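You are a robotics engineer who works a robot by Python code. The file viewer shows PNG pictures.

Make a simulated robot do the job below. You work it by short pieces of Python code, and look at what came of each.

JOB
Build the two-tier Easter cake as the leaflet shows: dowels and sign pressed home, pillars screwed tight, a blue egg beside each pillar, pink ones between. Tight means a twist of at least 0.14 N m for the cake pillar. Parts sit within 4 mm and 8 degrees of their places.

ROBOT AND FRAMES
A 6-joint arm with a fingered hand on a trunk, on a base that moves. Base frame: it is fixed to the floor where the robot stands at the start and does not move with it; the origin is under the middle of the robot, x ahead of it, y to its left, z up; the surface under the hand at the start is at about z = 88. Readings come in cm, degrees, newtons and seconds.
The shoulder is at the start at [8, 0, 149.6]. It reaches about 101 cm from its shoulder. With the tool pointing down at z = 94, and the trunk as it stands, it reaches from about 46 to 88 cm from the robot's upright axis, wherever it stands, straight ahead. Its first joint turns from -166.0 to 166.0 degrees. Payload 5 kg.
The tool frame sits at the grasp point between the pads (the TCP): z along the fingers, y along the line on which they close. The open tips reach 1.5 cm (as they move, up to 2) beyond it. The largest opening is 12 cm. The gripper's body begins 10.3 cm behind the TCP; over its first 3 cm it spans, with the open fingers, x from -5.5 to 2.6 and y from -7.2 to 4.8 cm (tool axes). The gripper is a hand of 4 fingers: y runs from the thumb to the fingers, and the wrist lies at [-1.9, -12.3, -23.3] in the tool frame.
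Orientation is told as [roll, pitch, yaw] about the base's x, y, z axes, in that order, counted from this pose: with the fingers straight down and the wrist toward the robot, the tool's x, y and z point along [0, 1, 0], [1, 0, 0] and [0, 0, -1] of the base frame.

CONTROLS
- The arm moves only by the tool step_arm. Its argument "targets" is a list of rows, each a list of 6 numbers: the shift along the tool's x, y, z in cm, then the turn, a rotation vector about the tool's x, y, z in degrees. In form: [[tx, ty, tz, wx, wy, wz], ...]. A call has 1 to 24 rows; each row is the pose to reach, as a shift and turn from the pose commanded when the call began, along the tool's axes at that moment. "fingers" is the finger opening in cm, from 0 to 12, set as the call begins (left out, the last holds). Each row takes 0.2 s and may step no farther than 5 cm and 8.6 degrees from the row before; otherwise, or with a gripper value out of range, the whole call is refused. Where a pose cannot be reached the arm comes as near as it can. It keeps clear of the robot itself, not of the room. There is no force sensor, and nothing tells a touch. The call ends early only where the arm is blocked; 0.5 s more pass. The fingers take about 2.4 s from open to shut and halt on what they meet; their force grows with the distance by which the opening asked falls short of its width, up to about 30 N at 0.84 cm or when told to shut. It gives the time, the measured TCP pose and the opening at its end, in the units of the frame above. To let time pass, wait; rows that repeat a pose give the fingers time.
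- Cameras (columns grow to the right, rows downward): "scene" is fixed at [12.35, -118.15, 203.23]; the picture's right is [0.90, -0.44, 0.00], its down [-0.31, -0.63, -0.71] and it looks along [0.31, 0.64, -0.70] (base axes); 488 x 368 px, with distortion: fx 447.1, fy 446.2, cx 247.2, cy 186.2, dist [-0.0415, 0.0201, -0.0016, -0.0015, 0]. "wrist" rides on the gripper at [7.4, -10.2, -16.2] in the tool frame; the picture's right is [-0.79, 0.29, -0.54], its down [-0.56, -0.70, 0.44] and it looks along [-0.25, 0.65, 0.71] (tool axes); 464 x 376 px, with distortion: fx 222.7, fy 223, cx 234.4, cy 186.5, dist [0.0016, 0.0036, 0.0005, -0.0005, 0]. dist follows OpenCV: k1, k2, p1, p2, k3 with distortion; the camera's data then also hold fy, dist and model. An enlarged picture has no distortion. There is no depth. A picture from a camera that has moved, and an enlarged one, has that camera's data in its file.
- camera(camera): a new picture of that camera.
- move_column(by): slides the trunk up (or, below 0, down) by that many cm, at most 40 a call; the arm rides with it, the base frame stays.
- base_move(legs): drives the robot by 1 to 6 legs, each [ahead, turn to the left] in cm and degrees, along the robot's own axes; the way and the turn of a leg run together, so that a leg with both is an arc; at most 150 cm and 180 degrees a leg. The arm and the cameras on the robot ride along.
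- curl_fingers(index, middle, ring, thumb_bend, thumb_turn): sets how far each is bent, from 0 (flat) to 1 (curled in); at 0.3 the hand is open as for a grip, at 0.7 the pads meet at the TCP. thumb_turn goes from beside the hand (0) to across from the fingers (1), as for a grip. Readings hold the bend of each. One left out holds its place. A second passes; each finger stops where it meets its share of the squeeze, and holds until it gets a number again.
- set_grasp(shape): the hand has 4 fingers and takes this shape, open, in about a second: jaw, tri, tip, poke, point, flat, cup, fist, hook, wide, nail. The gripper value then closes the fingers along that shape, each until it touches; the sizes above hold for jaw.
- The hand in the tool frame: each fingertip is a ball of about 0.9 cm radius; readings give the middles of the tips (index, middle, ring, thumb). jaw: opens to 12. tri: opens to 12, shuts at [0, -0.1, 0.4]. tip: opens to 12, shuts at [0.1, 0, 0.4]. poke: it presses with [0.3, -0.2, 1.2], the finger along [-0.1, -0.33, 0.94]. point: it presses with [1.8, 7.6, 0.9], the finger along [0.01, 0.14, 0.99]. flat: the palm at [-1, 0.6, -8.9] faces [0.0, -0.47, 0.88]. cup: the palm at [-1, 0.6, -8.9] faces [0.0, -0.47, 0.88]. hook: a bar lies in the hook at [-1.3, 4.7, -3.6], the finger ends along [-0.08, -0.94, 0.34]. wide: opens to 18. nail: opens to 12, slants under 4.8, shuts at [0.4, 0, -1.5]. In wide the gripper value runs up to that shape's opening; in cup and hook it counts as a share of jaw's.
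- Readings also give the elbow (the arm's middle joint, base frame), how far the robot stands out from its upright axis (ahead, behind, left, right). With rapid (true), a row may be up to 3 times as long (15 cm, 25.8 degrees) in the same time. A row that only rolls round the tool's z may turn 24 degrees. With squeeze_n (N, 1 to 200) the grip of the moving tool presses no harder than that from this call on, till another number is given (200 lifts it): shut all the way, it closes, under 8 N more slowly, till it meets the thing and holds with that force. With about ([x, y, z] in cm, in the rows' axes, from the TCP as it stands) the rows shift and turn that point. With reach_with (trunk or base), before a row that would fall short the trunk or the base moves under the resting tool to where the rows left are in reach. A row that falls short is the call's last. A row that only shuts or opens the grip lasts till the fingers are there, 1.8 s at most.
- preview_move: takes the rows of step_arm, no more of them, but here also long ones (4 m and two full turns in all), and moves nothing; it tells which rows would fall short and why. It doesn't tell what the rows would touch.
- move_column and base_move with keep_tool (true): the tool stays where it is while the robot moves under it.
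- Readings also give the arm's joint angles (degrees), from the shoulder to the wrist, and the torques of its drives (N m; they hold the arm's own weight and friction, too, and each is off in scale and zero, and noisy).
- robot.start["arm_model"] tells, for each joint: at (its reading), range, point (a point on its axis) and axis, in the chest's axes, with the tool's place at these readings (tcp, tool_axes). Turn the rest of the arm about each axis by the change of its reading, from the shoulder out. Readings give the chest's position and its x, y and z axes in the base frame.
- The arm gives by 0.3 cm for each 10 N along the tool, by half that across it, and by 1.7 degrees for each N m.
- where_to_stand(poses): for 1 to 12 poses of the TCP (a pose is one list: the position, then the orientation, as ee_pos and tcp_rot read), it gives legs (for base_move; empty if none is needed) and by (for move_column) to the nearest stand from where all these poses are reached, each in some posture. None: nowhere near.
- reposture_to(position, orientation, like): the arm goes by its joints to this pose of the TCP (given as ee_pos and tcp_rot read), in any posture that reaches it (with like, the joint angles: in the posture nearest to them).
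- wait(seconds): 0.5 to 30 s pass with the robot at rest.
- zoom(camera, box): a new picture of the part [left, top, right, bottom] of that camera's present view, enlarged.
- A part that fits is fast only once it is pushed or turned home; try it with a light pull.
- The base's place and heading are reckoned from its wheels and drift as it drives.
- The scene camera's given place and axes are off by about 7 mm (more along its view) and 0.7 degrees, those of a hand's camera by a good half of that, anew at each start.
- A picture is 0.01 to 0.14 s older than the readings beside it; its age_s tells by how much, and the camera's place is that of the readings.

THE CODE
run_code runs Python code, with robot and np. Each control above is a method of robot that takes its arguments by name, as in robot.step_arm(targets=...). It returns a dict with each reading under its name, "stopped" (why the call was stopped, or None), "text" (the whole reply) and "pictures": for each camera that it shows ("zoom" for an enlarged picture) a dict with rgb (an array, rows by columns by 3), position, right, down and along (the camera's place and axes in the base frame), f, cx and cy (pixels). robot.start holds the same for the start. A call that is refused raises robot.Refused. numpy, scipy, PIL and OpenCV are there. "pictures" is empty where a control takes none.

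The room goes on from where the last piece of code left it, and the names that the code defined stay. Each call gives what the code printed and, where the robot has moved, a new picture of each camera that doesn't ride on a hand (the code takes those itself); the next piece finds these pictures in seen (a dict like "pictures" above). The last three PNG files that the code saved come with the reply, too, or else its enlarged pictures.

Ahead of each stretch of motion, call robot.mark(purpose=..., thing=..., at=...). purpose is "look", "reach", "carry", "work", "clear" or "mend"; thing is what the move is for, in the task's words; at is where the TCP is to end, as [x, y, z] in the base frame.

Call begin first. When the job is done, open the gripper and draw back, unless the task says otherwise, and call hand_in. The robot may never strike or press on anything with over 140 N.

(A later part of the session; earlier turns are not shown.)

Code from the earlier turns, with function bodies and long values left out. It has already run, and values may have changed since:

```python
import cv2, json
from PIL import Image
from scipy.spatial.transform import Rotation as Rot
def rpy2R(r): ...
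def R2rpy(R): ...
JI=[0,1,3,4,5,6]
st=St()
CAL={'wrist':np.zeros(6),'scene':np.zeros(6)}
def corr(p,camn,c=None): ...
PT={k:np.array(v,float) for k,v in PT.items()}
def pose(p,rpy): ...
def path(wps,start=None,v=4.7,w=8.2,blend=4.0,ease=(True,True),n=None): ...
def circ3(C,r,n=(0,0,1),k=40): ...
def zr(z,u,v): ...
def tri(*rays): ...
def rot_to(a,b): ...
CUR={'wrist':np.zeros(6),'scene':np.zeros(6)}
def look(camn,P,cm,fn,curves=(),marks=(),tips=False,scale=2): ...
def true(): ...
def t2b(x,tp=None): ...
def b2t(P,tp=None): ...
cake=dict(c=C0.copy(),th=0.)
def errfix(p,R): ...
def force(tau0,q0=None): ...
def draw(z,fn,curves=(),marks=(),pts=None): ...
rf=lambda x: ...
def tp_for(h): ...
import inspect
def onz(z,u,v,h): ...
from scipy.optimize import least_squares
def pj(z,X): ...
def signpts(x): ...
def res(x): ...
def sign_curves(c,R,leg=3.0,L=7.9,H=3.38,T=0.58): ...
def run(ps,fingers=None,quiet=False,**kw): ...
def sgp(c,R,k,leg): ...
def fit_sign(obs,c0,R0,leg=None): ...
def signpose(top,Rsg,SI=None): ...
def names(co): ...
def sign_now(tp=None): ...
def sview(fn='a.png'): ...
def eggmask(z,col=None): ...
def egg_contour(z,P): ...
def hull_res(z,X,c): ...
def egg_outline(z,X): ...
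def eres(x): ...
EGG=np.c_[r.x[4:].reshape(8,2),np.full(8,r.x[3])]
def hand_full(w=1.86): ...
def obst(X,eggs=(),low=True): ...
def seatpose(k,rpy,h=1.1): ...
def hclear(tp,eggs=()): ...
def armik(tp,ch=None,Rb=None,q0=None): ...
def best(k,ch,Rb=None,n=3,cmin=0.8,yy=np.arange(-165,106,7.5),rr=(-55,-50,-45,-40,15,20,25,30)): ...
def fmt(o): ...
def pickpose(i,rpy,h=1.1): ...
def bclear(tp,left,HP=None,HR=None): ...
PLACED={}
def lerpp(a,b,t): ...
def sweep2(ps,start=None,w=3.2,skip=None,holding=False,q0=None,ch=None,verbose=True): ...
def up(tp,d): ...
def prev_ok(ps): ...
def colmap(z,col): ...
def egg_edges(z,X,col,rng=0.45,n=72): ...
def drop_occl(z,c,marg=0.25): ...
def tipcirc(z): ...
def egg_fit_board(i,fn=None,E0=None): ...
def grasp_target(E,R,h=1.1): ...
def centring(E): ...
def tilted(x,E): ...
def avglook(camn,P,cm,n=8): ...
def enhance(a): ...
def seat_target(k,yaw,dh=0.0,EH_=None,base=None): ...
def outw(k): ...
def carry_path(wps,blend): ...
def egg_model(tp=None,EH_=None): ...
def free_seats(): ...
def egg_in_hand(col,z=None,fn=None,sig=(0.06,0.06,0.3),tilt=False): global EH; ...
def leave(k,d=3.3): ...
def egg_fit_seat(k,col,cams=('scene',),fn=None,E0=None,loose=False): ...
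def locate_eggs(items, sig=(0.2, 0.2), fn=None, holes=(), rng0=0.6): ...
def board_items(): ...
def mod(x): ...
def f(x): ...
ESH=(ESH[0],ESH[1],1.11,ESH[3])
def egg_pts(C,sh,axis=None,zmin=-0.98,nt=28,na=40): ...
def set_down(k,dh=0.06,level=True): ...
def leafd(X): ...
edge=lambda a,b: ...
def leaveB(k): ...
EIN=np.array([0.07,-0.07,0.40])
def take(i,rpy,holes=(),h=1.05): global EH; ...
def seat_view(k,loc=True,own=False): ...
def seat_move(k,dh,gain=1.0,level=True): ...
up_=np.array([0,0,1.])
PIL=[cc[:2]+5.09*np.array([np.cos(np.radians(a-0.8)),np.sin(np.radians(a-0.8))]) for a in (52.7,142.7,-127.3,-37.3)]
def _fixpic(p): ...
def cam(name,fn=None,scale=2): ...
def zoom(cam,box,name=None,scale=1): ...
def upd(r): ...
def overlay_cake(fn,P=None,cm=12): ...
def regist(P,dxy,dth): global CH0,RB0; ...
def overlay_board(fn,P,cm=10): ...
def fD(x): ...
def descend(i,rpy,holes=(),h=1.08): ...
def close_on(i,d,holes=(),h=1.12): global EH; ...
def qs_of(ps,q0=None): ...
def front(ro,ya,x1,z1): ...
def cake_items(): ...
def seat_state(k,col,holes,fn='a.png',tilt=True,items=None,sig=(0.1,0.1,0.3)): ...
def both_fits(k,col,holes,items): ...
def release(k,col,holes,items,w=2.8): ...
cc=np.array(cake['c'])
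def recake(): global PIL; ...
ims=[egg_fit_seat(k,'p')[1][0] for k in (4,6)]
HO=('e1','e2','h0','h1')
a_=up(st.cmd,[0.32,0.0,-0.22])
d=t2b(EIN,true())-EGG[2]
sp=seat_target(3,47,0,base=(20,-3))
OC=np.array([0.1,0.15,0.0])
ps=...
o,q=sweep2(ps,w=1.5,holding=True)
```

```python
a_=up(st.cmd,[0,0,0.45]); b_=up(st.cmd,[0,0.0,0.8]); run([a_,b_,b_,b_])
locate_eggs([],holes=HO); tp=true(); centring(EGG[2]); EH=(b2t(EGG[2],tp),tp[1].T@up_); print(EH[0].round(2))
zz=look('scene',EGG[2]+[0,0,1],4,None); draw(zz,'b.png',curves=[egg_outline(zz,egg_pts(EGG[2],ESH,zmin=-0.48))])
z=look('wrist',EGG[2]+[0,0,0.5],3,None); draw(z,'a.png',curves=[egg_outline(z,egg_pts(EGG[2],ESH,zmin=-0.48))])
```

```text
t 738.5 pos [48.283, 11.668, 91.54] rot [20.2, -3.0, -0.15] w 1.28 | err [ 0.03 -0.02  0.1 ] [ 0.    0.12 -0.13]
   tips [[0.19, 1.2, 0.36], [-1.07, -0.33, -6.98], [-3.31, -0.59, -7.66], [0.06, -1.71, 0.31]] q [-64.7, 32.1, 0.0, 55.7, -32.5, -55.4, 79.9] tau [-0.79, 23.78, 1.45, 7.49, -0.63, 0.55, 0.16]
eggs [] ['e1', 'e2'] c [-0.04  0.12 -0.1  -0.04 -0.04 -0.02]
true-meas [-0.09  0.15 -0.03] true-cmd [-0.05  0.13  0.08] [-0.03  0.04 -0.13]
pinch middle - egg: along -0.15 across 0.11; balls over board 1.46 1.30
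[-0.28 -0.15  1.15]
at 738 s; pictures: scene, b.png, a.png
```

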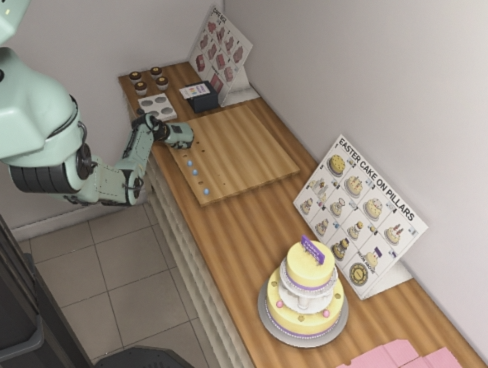

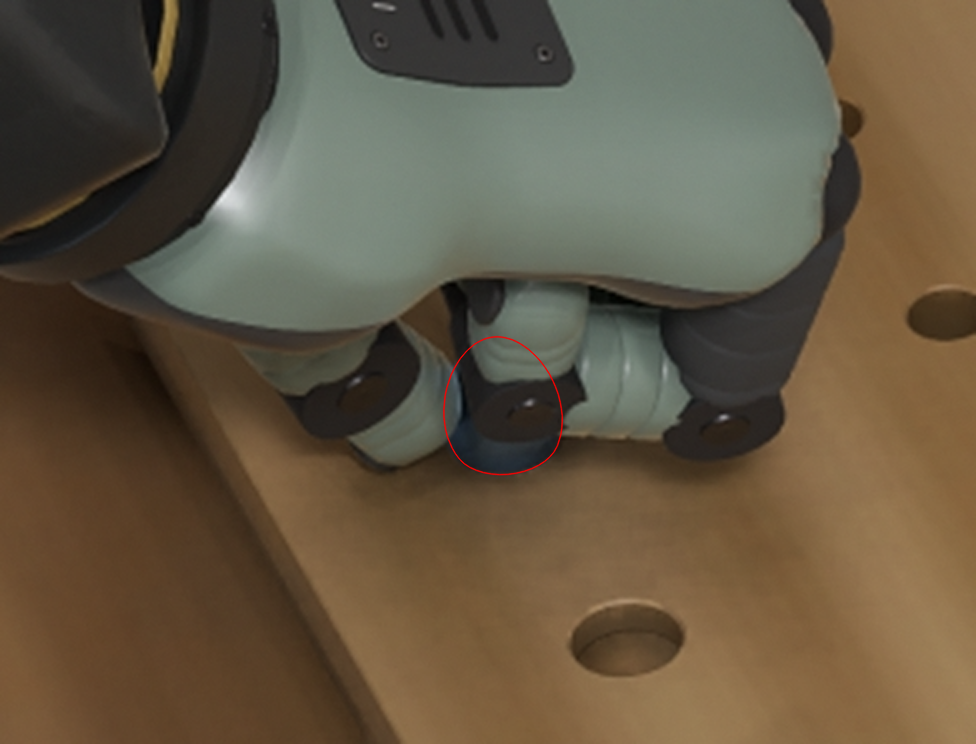

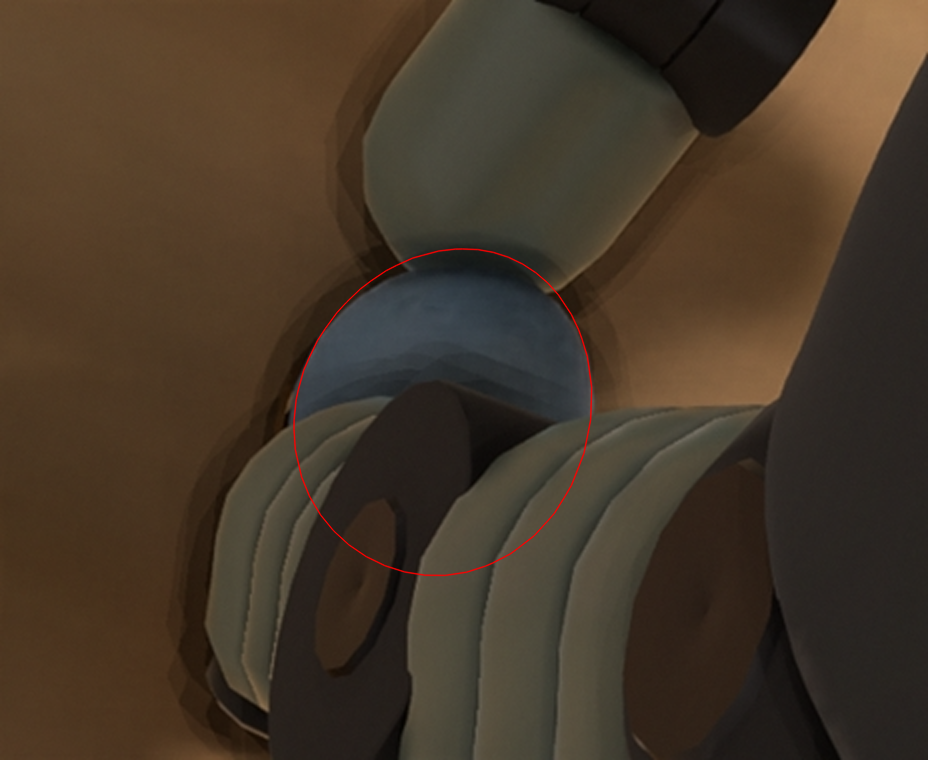

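```python
c=drop_occl(z,egg_edges(z,egg_pts(EGG[2],ESH,zmin=-0.48),'b',0.3),0.1)[:,:2]; print(len(c))
def tilted(x,E):
    a_=np.r_[np.radians(x[:2]),1.0]; a_/=np.linalg.norm(a_); return E+[x[2],x[3],-0.7]+0.7*a_,a_
def f(x):
    C_,a_=tilted(x,EGG[2]); rr=hull_res(z,egg_pts(C_,ESH,axis=a_),c); return np.r_[np.sign(rr)*np.sqrt(np.log1p((rr/0.02)**2))/np.sqrt(len(c)/6),x[:2]/8,x[2:]/0.04]
rr=least_squares(f,np.zeros(4),x_scale=[3,3,.1,.1]); print(rr.x.round(2)); C_,a_=tilted(rr.x,EGG[2])
draw(z,'a.png',curves=[egg_outline(z,egg_pts(C_,ESH,axis=a_))],pts=c)
EH=(b2t(C_,tp),tp[1].T@a_)
def seat_target2(k,rpy,dh=0):
    R=rpy2R(rpy); c_,a_=EH; return (np.r_[PT['s%d'%k][:2],97.25+dh]-R@(c_-0.4*a_)-[0,0,0.4],R)
print(R2rpy(seat_target(3,47,0,base=(20,-3))[1]))
for rpy in ([20,0,47],[20,1,48],[22,0,50]):
    sp=seat_target2(3,rpy); print(rpy,np.degrees((sp[1]@EH[1])[:2]).round(1),armik(sp,q0=q)[1:3],[round(hclear(up(sp,[0,0,dh]),list(PLACED.values())),2) for dh in (0,1.3)])
```

```text
25
[-3.41 -1.28 -0.    0.02]
[18.87790634  0.3162891  47.02628865]
[20, 0, 47] [ 0.6 -1. ] (np.float64(0.0008498779373577086), np.float64(17.64775508492879)) [np.float64(1.62), np.float64(1.62)]
[20, 1, 48] [ 1.3 -0.2] (np.float64(0.0017485447208866831), np.float64(17.60299727685839)) [np.float64(1.65), np.float64(1.65)]
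[22, 0, 50] [ 2.2 -2.2] (np.float64(0.010249691730052371), np.float64(19.856369355187233)) [np.float64(1.76), np.float64(1.76)]
at 738 s; pictures: a.png
```

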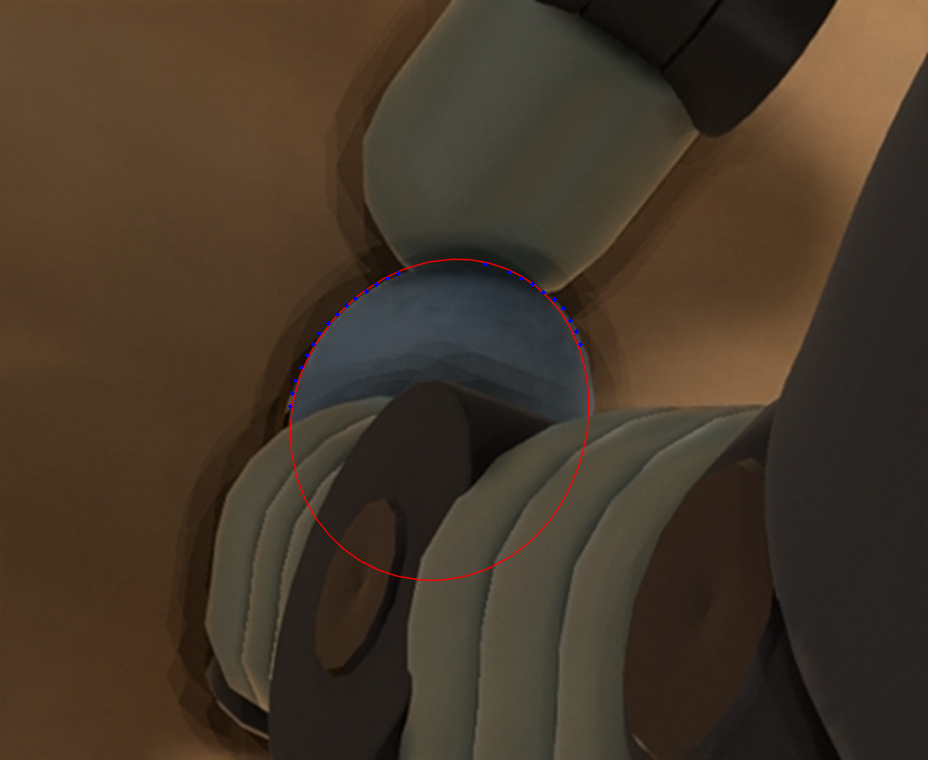

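```python
sp=seat_target2(3,[20,0,48]); OC=np.array([0.1,0.15,0.0])
ps=carry_path([up(st.cmd,[0.5,-2,6.5]),pose([54,-24,102],[16,-3,-22])]+front(10,-72,42.6,103)+[pose([59,-79.5,102.3],[20,-2,12]),up(sp,outw(3)*1.3+[-1.3,-1.8,2.8]),up(sp,np.array([0,0,1.45])-OC)],[3,8,6,6,5,4,1.5])
o,q=sweep2(ps,w=1.5,holding=True); print(o[15:,0].round(1)); assert prev_ok(ps) and qs_of(ps)[:,1].min()>-12.5 and o[:,2].max()<0.1
robot.mark(purpose='carry',thing='blue egg',at=sp[0].round(1).tolist())
run(ps+[ps[-1]])
w=cam('wrist','b.png')
z=seat_state(3,'b',(),tilt=False,items=(4,2),sig=(0.06,0.06,0.3))
z=overlay_cake('c.png',np.array([59,-75,97.]),10)
```

```text
rows 35 cake 1.2@34 board 2.3@0 ikerr 0.01 margin 11@18 arm 6.0 maxdq 15 elbow z 109 q [  32.   49.   40.   40. -100.  -73.]
[6.3 3.5 2.4 2.3 2.8 3.2 3.5 4.1 4.6 4.6 4.1 3.3 2.9 2.7 2.6 2.4 2.4 2.4
 2.2 1.2]
every row is in reach
t 746.8 pos [63.672, -72.815, 100.09] rot [19.9, 0.1, 47.85] w 0.91 | err [-0.07 -0.14  0.21] [-0.14 -0.01 -0.15]
   tips [[0.19, 1.29, 0.51], [-1.08, -0.48, -5.5], [-3.23, -0.85, -6.49], [-0.02, -1.41, 0.28]] q [32.5, 48.6, 0.0, 40.7, 39.9, -100.5, -72.3] tau [-0.31, 28.26, 1.07, 6.91, 1.6, -0.49, 0.24]
eggs [(40, 0.005)] [] c [-0.05 -0.05  0.02  0.01 -0.    0.  ]
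true-meas [ 0.05  0.27 -0.2 ] true-cmd [-0.03  0.13  0.01] [-0.07 -0.03 -0.25]
code227:19: RuntimeWarning: Mean of empty slice.
  U=proj(z,X); cen=c.mean(0); H=U[cv2.convexHull(U.astype(np.float32),returnPoints=False)[:,0]]
numpy/_core/_methods.py:136: RuntimeWarning: invalid value encountered in divide
  ret = um.true_divide(
numpy/_core/fromnumeric.py:3860: RuntimeWarning: Mean of empty slice.
  return _methods._mean(a, axis=axis, dtype=dtype,
numpy/_core/_methods.py:144: RuntimeWarning: invalid value encountered in scalar divide
  ret = ret.dtype.type(ret / rcount)
in hand: shift along 0.00 across 0.00 up 0.00 tilt 0.0 0.0 pts 0 res nan
egg-seat [-0.12 -0.03  1.47] tilt [ 0.6 -0.9] foot [-0.13 -0.01  0.86] tips [[0.19, 1.29, 0.51], [-0.02, -1.41, 0.28]]
at 747 s; pictures: scene, b.png, a.png, c.png
```

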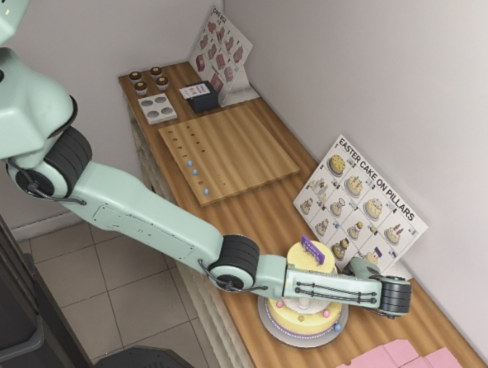

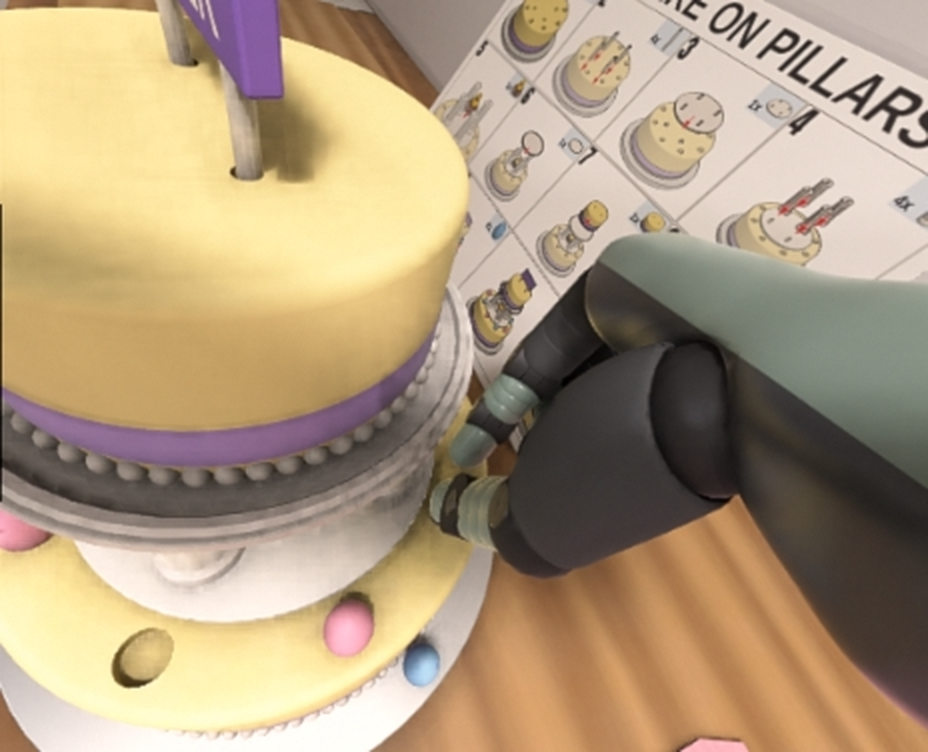

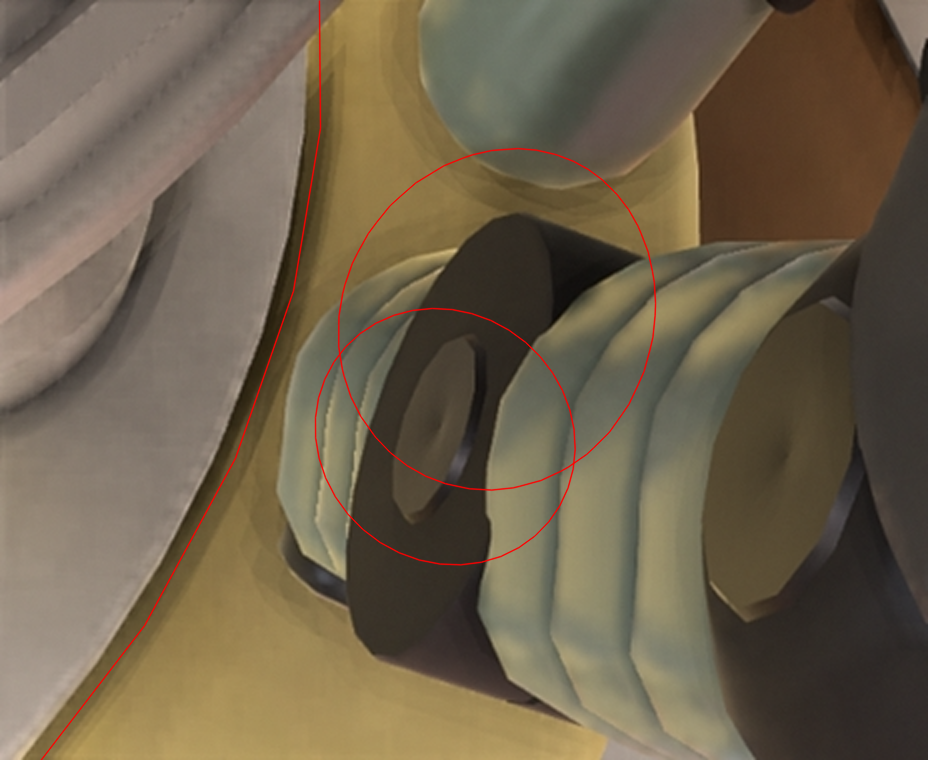

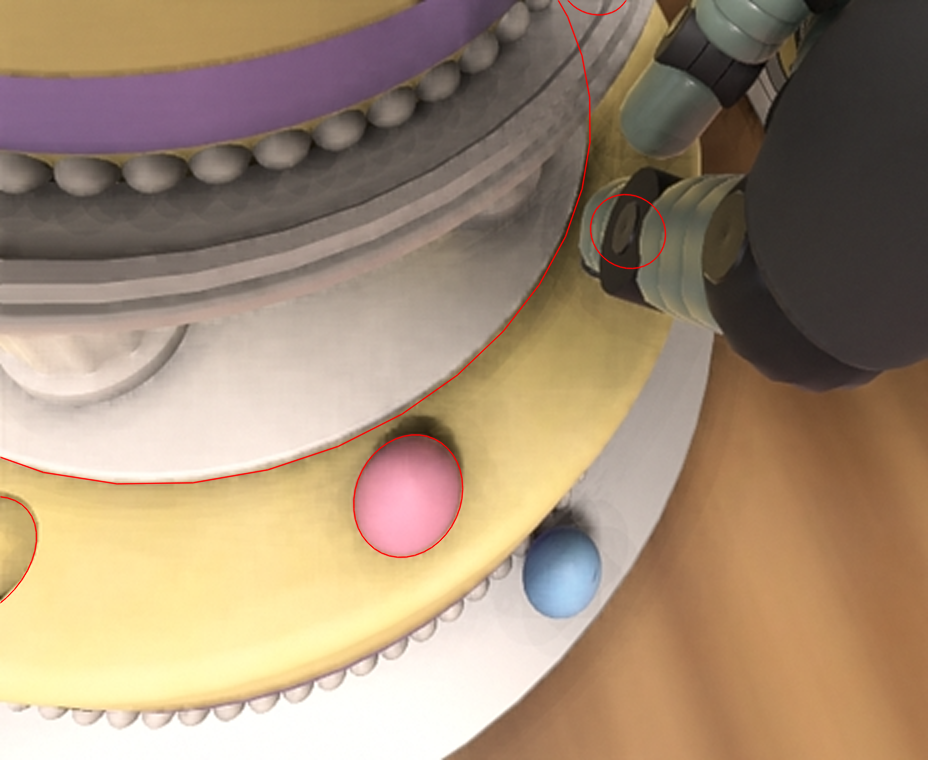

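```python
P0=onz(z,562,572,90.0); print(P0)
zw=look('wrist',P0,3.5,'a.png'); zs=look('scene',P0,4,'b.png'); print(zw['position'],zs['position'])
```

```text
[ 61.16924371 -77.79545541  90.        ]
[ 56.22523528 -78.59888606 116.81033107] [  12.9596251 -118.451444   203.5234017]
at 747 s; pictures: a.png, b.png
```

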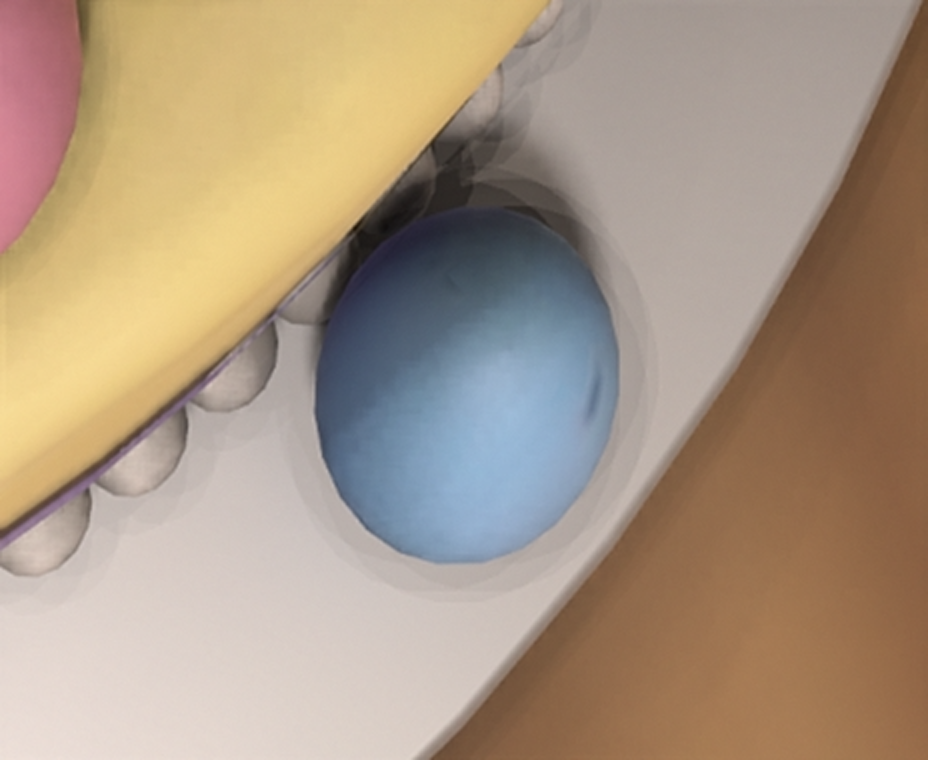

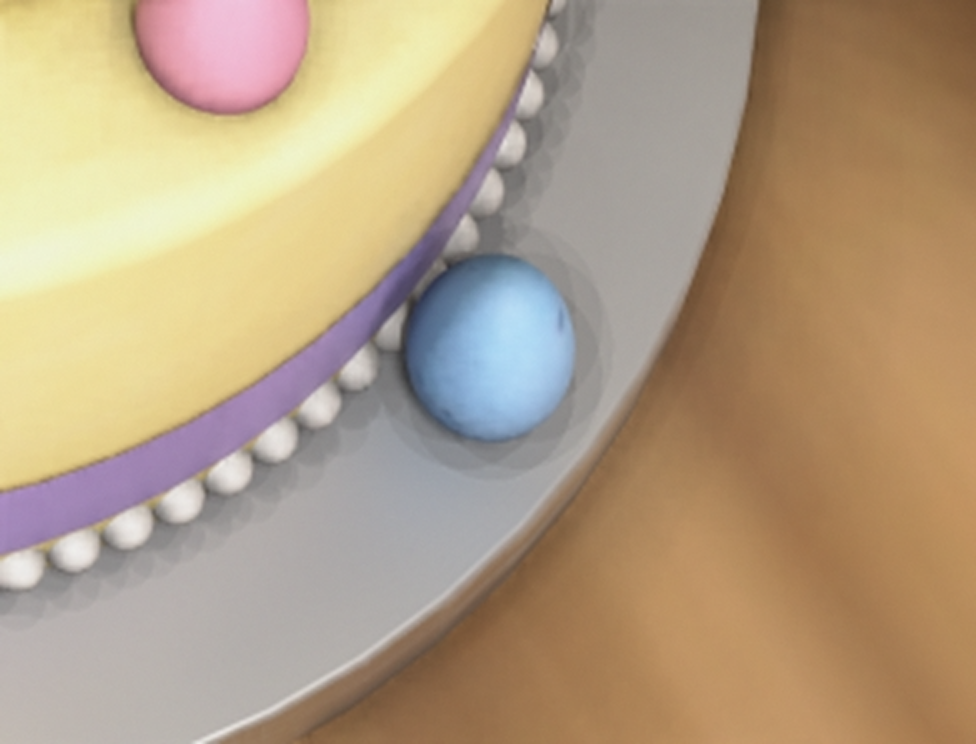

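```python
Cg,e=tri(zr(zw,468,386),zr(zs,490,347)); print(Cg.round(2),e)
def fit_free(Zs,C0_,a0=up_,col='b',rngs=(0.5,0.2)):
    Rr=rot_to(up_,a0); x=np.zeros(5)
    def mod(x):
        a_=Rr@Rot.from_rotvec([-x[4],x[3],0],degrees=True).apply(up_); return C0_+x[:3],a_
    for rng in rngs:
        C_,a_=mod(x); cs=[egg_edges(z,egg_pts(C_,ESH,axis=a_),col,rng)[:,:2] for z in Zs]
        def f(x):
            C_,a_=mod(x); X=egg_pts(C_,ESH,axis=a_); return np.concatenate([hull_res(z,X,c) for z,c in zip(Zs,cs)])
        r_=least_squares(f,x,x_scale=[.1,.1,.1,3,3],loss='soft_l1',f_scale=0.02); x=r_.x
    C_,a_=mod(x); print('centre',C_.round(2),'r',np.linalg.norm((C_-cc)[:2]).round(2),'axis',a_.round(2),'tilt %.1f'%np.degrees(np.arccos(a_[2])),'res %.3f'%np.abs(r_.fun).mean(),[len(c) for c in cs]); return C_,a_,cs
for a0 in (up_,-up_,np.array([0.4,0,0.917]),np.array([0,-0.4,0.917]),np.array([-0.4,-0.3,0.866])):
    C_,a_,cs=fit_free([zw,zs],Cg-0.2*a0,a0)
EF,AF,cs=fit_free([zw,zs],Cg-[0,0,0.2])
ims=[]
for z_,c in zip((zw,zs),cs):
    draw(z_,'/tmp/t.jpg',curves=[egg_outline(z_,egg_pts(EF,ESH,axis=AF)),circ3(np.r_[cc[:2],EF[2]-0.98],13.9,up_,),circ3(np.r_[cc[:2],EF[2]+1],11.0,up_)],pts=c); ims.append(cv2.resize(np.array(Image.open('/tmp/t.jpg')),(750,590)))
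Image.fromarray(np.hstack(ims)).save('a.png')
for u in [(920,5),(838,185),(722,385),(610,550),(430,755)]:
    print([np.linalg.norm((onz(zw,*u,h_)-cc)[:2]).round(2) for h_ in (88.8,89.2)])
print(tri(zr(zw,838,185),zr(zs,748,100)))
```

```text
[ 61.1  -77.86  90.54] [0.033, 0.033]
centre [ 61.13 -77.82  90.34] r 11.58 axis [0. 0. 1.] tilt 0.0 res 0.027 [72, 72]
centre [ 61.13 -77.82  90.34] r 11.58 axis [0. 0. 1.] tilt 0.0 res 0.027 [72, 72]
centre [ 61.13 -77.82  90.34] r 11.57 axis [ 0.04 -0.02  1.  ] tilt 2.7 res 0.026 [72, 72]
centre [ 61.13 -77.82  90.34] r 11.58 axis [ 0.04 -0.02  1.  ] tilt 2.8 res 0.026 [72, 72]
centre [ 61.13 -77.82  90.34] r 11.58 axis [ 0.04 -0.02  1.  ] tilt 2.8 res 0.027 [72, 72]
centre [ 61.13 -77.82  90.34] r 11.58 axis [0. 0. 1.] tilt 0.0 res 0.027 [72, 72]
[np.float64(12.98), np.float64(12.91)]
[np.float64(12.96), np.float64(12.91)]
[np.float64(12.94), np.float64(12.9)]
[np.float64(12.95), np.float64(12.92)]
[np.float64(12.93), np.float64(12.9)]
(array([ 62.81451276, -78.16602844,  95.26641576]), [0.519, 0.519])
at 747 s; pictures: a.png
```

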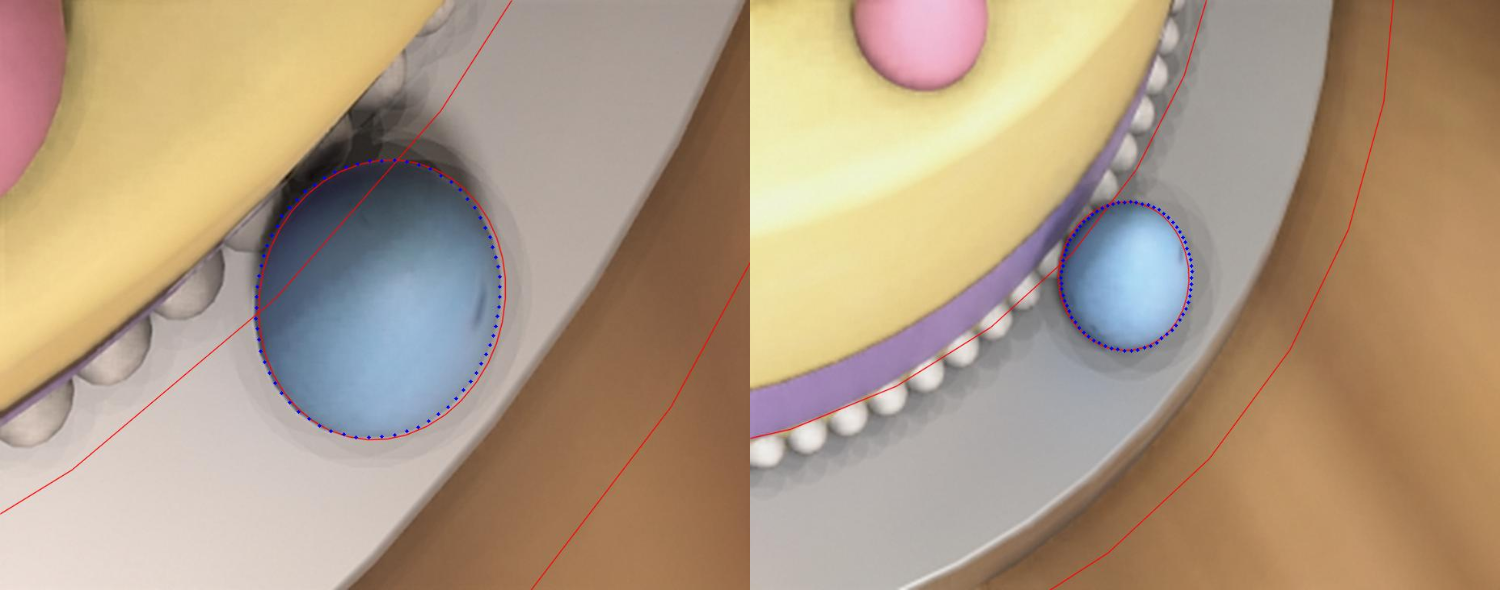

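```python
for u in [(757,10),(745,105),(712,235),(660,352),(575,468),(480,565),(330,680)]:
    print('board edge r',[np.linalg.norm((onz(zs,*u,h_)-cc)[:2]).round(2) for h_ in (88.8,89.0,89.2,89.4)])
for u in [(277,313),(186,400),(85,487),(5,540)]: print('ribbon r',[np.linalg.norm((onz(zw,*u,h_)-cc)[:2]).round(2) for h_ in (90,91.3)])
for u in [(275,360),(183,448),(85,535)]: print('bead outer r',np.linalg.norm((onz(zw,*u,89.5)-cc)[:2]).round(2))
print('bead centre',tri(zr(zw,228,362),zr(zs,355,367)),tri(zr(zw,138,447),zr(zs,319,405)))
th=np.degrees(np.arctan2(*(EF-cc)[[1,0]])); print(th)
w_=corr(cam('wrist'),'wrist',CAL['wrist']+CUR['wrist']); 
locate_eggs(cake_items()[3:]+cake_items()[:1],holes=('s5',),rng0=0.4,sig=(0.25,0.15)); zw=look('wrist',EF,3.5,None); EF,AF,cs=fit_free([zw,zs],EF)
```

```text
board edge r [np.float64(13.04), np.float64(13.02), np.float64(12.99), np.float64(12.96)]
board edge r [np.float64(13.02), np.float64(13.01), np.float64(12.99), np.float64(12.98)]
board edge r [np.float64(13.01), np.float64(13.01), np.float64(13.01), np.float64(13.01)]
board edge r [np.float64(12.98), np.float64(13.0), np.float64(13.01), np.float64(13.03)]
board edge r [np.float64(12.87), np.float64(12.9), np.float64(12.93), np.float64(12.96)]
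board edge r [np.float64(12.79), np.float64(12.84), np.float64(12.88), np.float64(12.92)]
board edge r [np.float64(12.77), np.float64(12.83), np.float64(12.89), np.float64(12.95)]
ribbon r [np.float64(10.45), np.float64(10.47)]
ribbon r [np.float64(10.45), np.float64(10.48)]
ribbon r [np.float64(10.46), np.float64(10.49)]
ribbon r [np.float64(10.43), np.float64(10.47)]
bead outer r 10.64
bead outer r 10.64
bead outer r 10.66
bead centre (array([ 59.90079877, -77.11492255,  89.76928086]), [0.041, 0.041]) (array([ 59.25800236, -77.32503124,  89.79485597]), [0.054, 0.054])
-67.65005822908785
eggs [(40, 0.015)] ['s5'] c [-0.03 -0.07 -0.05  0.03 -0.08 -0.12]
true-meas [ 0.02  0.25 -0.13] true-cmd [-0.05  0.11  0.08] [-0.08 -0.04 -0.1 ]
centre [ 61.13 -77.85  90.39] r 11.59 axis [0. 0. 1.] tilt 0.0 res 0.020 [70, 72]
at 747 s; pictures: 3494_zoom.png, 3495_zoom.png, 3497_zoom.png
```

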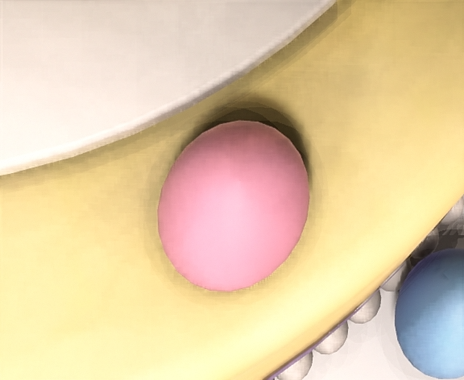

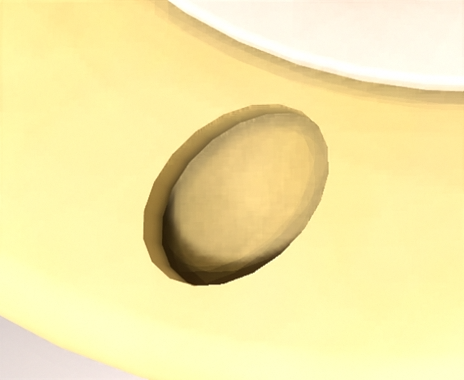

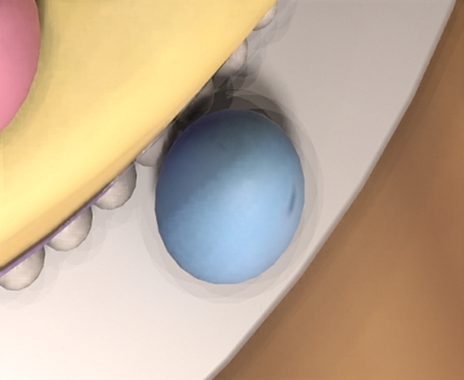

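```python
exec(inspect.getsource(obst).replace("cyl_d(X,cc,11.1,88,96.88)","cyl_d(X,cc,10.55,88,96.88),cyl_d(X,cc,13,88,89.4)"))
of=(EF-cc)*[1,1,0]; of/=np.linalg.norm(of); RF=rpy2R([21,-1.5,th+90])
pk=(EF+[0,0,0.72]+0.06*of-RF@EIN,RF); hv=up(pk,of*1.1+[0,0,2.7])
OC=np.array([0.0,0.12,0.05])
ps=path([up(st.cmd,outw(3)*2.5+[-0.5,-2,0.8]),(pk[0]+of*3.0+[0.5,0,7.5],rpy2R([21,-1,th+97])),up(hv,-OC)],blend=[1.5,2],v=3.5)
o,q=sweep2(ps,w=3.0); print(o[:,0].round(1)); assert prev_ok(ps)
HP_,HR_=hand_full(3.0)
for tp_ in [hv,pk]+list(ps):
    X=tp_[0]+HP_@tp_[1].T; print(round((obst(X,list(PLACED.values()))-HR_).min(),2),end=' ')
robot.mark(purpose='mend',thing='blue egg',at=pk[0].round(1).tolist())
run(ps+[ps[-1]],fingers=3.0)
locate_eggs([(EF,'b',-0.98),cake_items()[3]],rng0=0.5,sig=(0.25,0.15),fn='c.png')
print((t2b(EIN,true())-EF-[0,0,0.72]-(hv[0]-pk[0])).round(2))
z=look('wrist',EF+[0,0,1],4,None); draw(z,'a.png',curves=[egg_outline(z,egg_pts(EF,ESH)),circ3(np.r_[cc[:2],91.3],10.48,up_,200)]+tipcirc(z))
```

```text
rows 6 cake 2.4@0 board 99.0@0 ikerr 0.01 margin 17@1 arm 7.5 maxdq 13 elbow z 121 q [ 41.  41.  45.  43. -87. -62.]
[2.4 3.4 4.1 4.2 2.9 2.4]
every row is in reach
1.47 0.39 1.97 2.69 2.95 2.88 2.01 1.57 t 748.7 pos [61.512, -79.199, 94.2] rot [21.2, -1.4, 22.55] w 3.1 | err [-0.19  0.01  0.09] [0.15 0.17 0.21]
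   tips [[0.07, 2.45, 0.44], [-1.08, -0.48, -5.5], [-3.23, -0.85, -6.49], [-0.01, -2.57, 0.25]] q [41.1, 41.1, 0.0, 44.6, 43.2, -87.3, -61.6] tau [-1.14, 25.99, 1.62, 8.59, 1.59, -0.25, 0.12]
eggs [(22, 0.011), (40, 0.007)] [] c [-0.04 -0.13 -0.16 -0.    0.06 -0.03]
true-meas [0.03 0.19 0.16] true-cmd [-0.16  0.2   0.25] [0.14 0.12 0.05]
[-0.14  0.02  0.2 ]
at 749 s; pictures: scene, c.png, a.png
```

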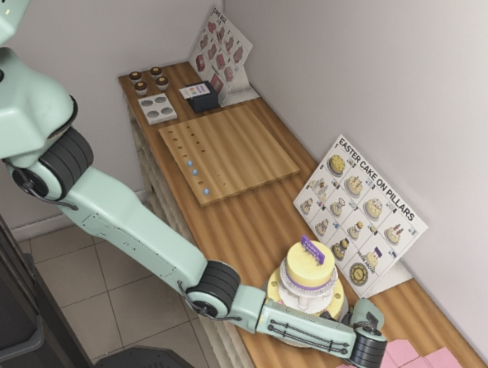

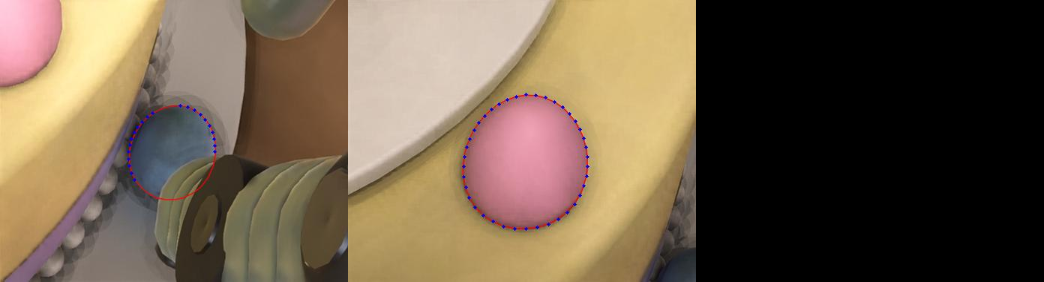

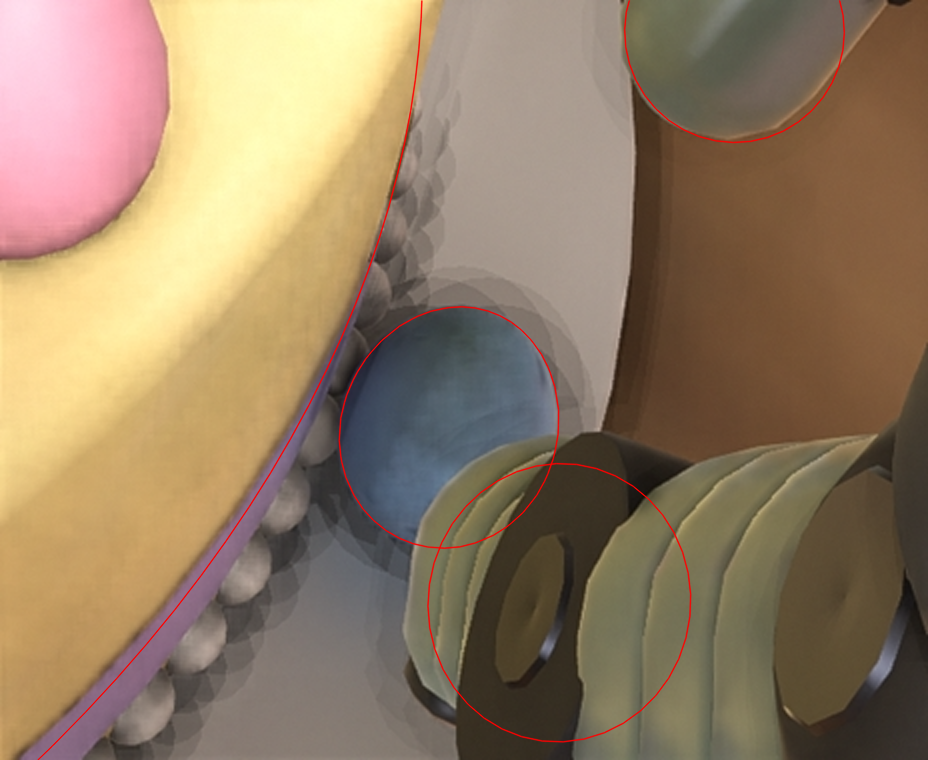

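```python
tg=errfix(pk[0]+0.04*of,pk[1]); t0_=np.array(st.last['joint torques'])[JI]
run(path([tg],v=1.3)+[tg]); print(force(t0_))
locate_eggs([(EF,'b',-0.98),cake_items()[3]],rng0=0.45,sig=(0.25,0.15))
tf=np.cross(up_,of); d=t2b(EIN,true())-EF; print('radial %.2f tangential %.2f height %.2f'%(d@of,d@tf,d[2])); centring(EF)
z=look('wrist',EF+[0,0,0.5],3.5,None); draw(z,'a.png',curves=[egg_outline(z,egg_pts(EF,ESH))]+tipcirc(z))
```

```text
t 749.9 pos [61.37, -78.248, 91.17] rot [20.8, -1.3, 22.05] w 3.1 | err [-0.09  0.06 -0.04] [-0.12  0.23 -0.26]
   tips [[0.07, 2.45, 0.44], [-1.08, -0.48, -5.5], [-3.23, -0.85, -6.49], [-0.01, -2.57, 0.25]] q [40.5, 40.0, 0.0, 41.4, 43.2, -83.3, -64.1] tau [-0.16, 25.27, 2.26, 7.53, 1.53, -0.26, 0.22]
[0.7 0.  0.3]
eggs [(40, 0.004)] [] c [-0.06 -0.11  0.05  0.01 -0.    0.  ]
true-meas [-0.05  0.23  0.09] true-cmd [-0.14  0.29  0.05] [-0.13  0.17 -0.23]
radial 0.03 tangential 0.05 height 0.52
pinch middle - egg: along 0.06 across -0.08; balls over board 1.08 1.11
at 750 s; pictures: scene, a.png
```

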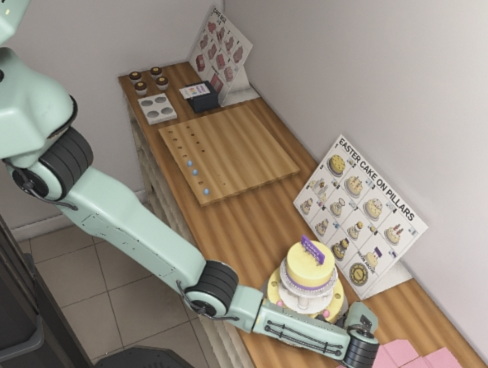

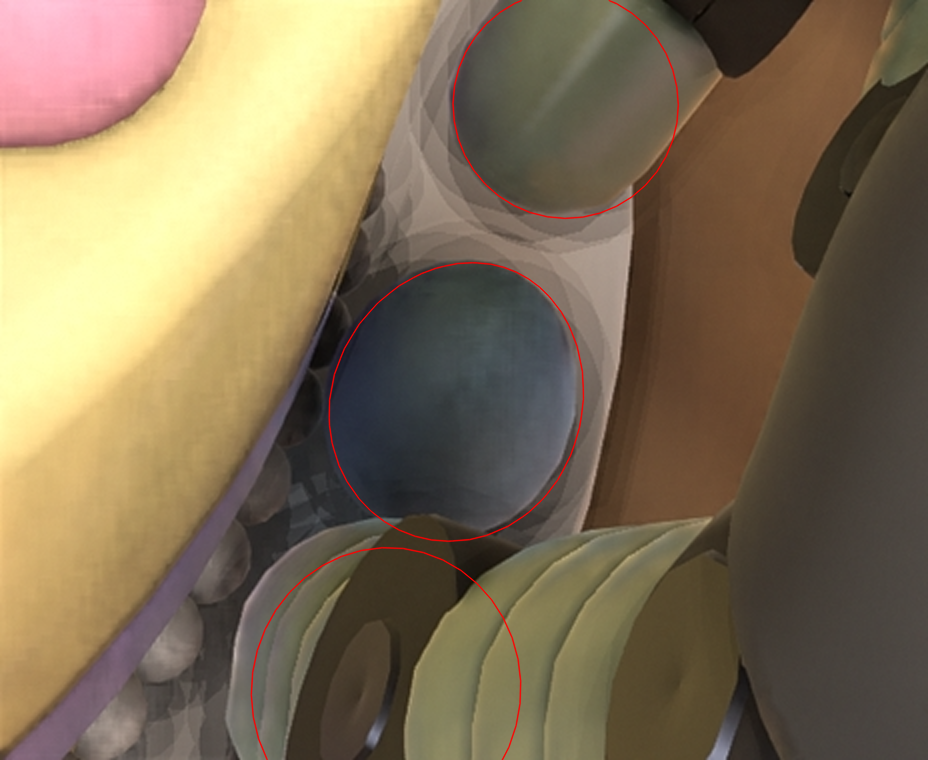

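```python
a_=up(st.cmd,[0,0,0.12]); run([a_]*3,fingers=0.8,squeeze_n=4)
locate_eggs([cake_items()[3]],rng0=0.45,sig=(0.25,0.15)); tp=true(); EH=(b2t(EF,tp),tp[1].T@up_); print(EH[0].round(2))
z=look('wrist',EF+[0,0,0.5],3.5,None); draw(z,'b.png',curves=[egg_outline(z,egg_pts(EF,ESH))]+tipcirc(z))
a_=up(st.cmd,of*0.35+[0,0,0.7]); b_=up(st.cmd,of*1.0+[0,0,2.0]); run([a_,b_])
Ec,Ea=egg_model(); z=look('wrist',Ec,3.5,None); draw(z,'a.png',curves=[egg_outline(z,egg_pts(Ec,ESH,axis=Ea))]+tipcirc(z))
```

```text
t 751.0 pos [61.339, -78.267, 91.45] rot [20.8, -1.3, 22.05] w 1.35 | err [-0.12  0.04  0.12] [-0.12  0.23 -0.26]
   tips [[0.15, 1.35, 0.5], [-1.13, -0.49, -5.68], [-3.29, -0.74, -6.7], [0.03, -1.83, 0.33]] q [40.5, 40.0, 0.0, 41.8, 43.2, -83.5, -63.9] tau [-0.57, 25.62, 1.77, 7.92, 1.56, -0.17, 0.13]
eggs [(40, 0.004)] [] c [-0.15 -0.05  0.03  0.01 -0.01  0.  ]
true-meas [ 0.02  0.23 -0.05] true-cmd [-0.11  0.27  0.07] [-0.15  0.18 -0.23]
[-0.11 -0.16  1.04]
t 751.8 pos [61.732, -79.16, 93.41] rot [20.7, -1.3, 22.05] w 1.03 | err [-0.11  0.07  0.08] [-0.22  0.19 -0.26]
   tips [[0.37, 1.32, 0.48], [-1.11, -0.37, -6.47], [-3.31, -0.66, -7.26], [-0.05, -1.64, 0.23]] q [40.9, 40.9, 0.0, 43.6, 43.0, -85.7, -62.3] tau [-0.61, 26.92, 2.31, 8.2, 1.69, -0.3, 0.08]
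at 752 s; pictures: scene, b.png, a.png
```

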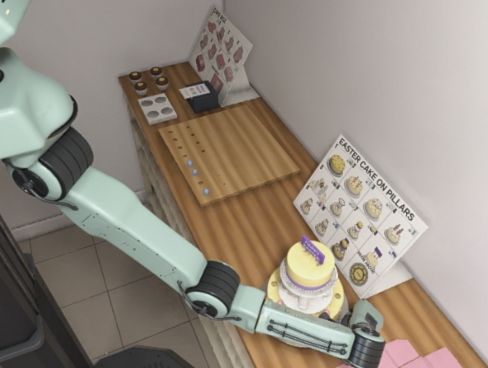

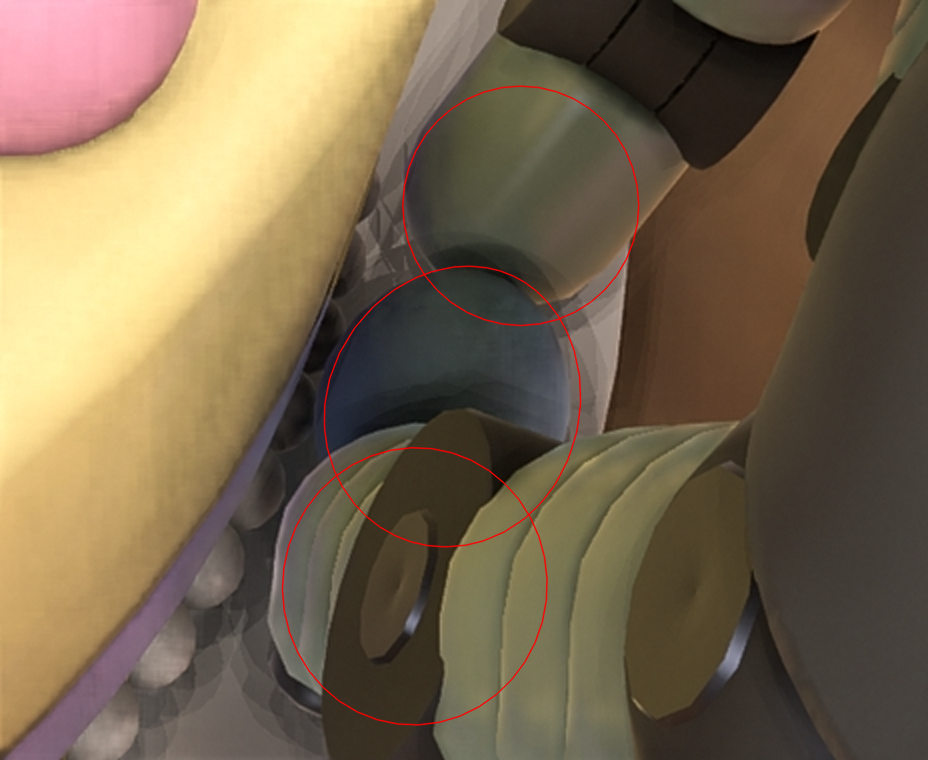

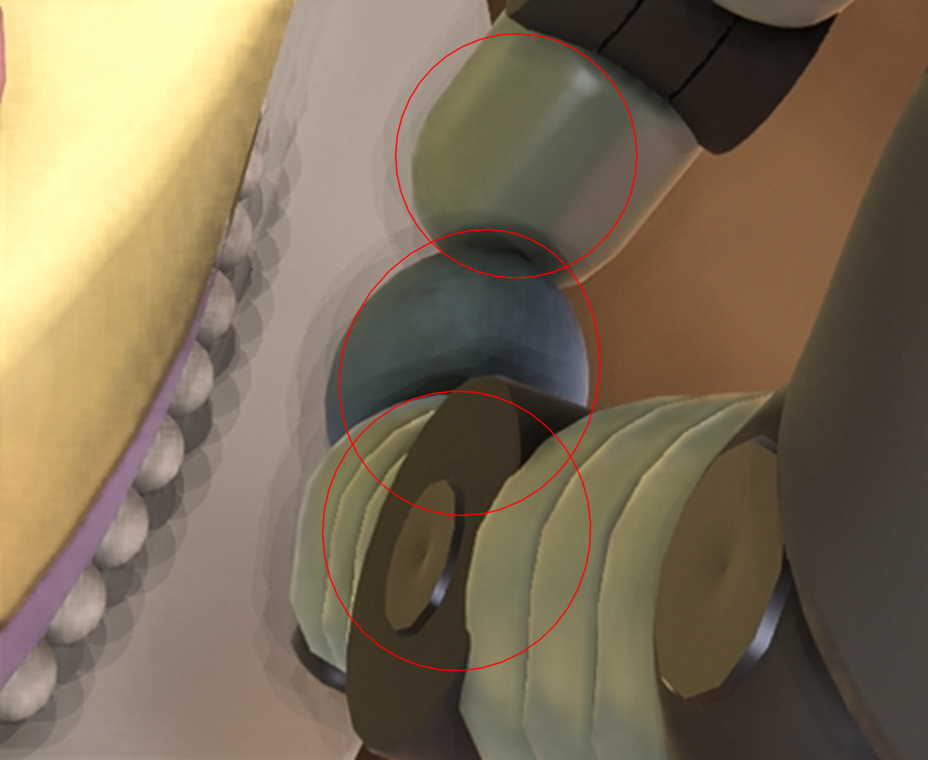

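```python
egg_in_hand('b',z,sig=(0.06,0.06,0.15))
sp=seat_target2(3,[20.5,-0.5,48]); OC=np.array([-0.05,0.13,0.05])
ps=path([(st.cmd[0]+of*0.6+[0.8,0.3,7.6],rpy2R([21,-1,33])),up(sp,outw(3)*1.2+[-0.5,-1.0,2.5]),up(sp,np.array([0,0,1.3])-OC)],blend=[2,1],v=3.5)
o,q=sweep2(ps,w=1.5,holding=True); print(o[:,0].round(1),[ (round(np.linalg.norm((t2b(EH[0],t_)-cc)[:2]),1),round(t2b(EH[0],t_)[2]-0.98-96.88,1)) for t_ in ps]); assert prev_ok(ps) and o[:,2].max()<0.1
robot.mark(purpose='carry',thing='blue egg',at=sp[0].round(1).tolist())
run(ps+[ps[-1]])
z=seat_state(3,'b',('s5',),tilt=False,items=(4,),sig=(0.06,0.06,0.2))
z=overlay_cake('c.png',np.array([59,-75,97.]),10)
```

```text
in hand: shift along -0.05 across 0.02 up -0.20 tilt -0.0 0.0 pts 12 res 0.004
rows 6 cake 1.4@5 board 99.0@0 ikerr 0.00 margin 16@5 arm 6.1 maxdq 5 elbow z 122 q [ 32.  50.  37.  40. -99. -74.]
[2.4 2.6 3.4 3.4 2.2 1.4] [(np.float64(13.0), np.float64(-4.0)), (np.float64(13.3), np.float64(-0.8)), (np.float64(12.8), np.float64(1.7)), (np.float64(11.1), np.float64(1.9)), (np.float64(9.7), np.float64(1.4)), (np.float64(8.9), np.float64(0.6))]
every row is in reach
t 753.7 pos [63.794, -72.626, 99.78] rot [20.4, -0.6, 47.85] w 1.03 | err [-0.22  0.1   0.07] [ 0.01 -0.14 -0.15]
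   tips [[0.37, 1.32, 0.48], [-1.11, -0.37, -6.47], [-3.31, -0.66, -7.26], [-0.05, -1.64, 0.23]] q [32.5, 49.8, 0.0, 37.4, 40.4, -99.4, -73.4] tau [0.34, 28.39, 1.9, 6.95, 1.59, -0.4, 0.19]
eggs [(40, 0.025)] ['s5'] c [-0.13 -0.14  0.03  0.02 -0.03 -0.02]
true-meas [ 0.13  0.18 -0.06] true-cmd [-0.09  0.28  0.01] [ 0.1   0.03 -0.11]
in hand: shift along 0.03 across 0.08 up 0.09 tilt 0.0 0.0 pts 14 res 0.004
egg-seat [-0.08  0.24  1.36] tilt [0.4 0.7] foot [-0.08  0.22  0.75] tips [[0.37, 1.32, 0.48], [-0.05, -1.64, 0.23]]
at 754 s; pictures: scene, a.png, c.png
```

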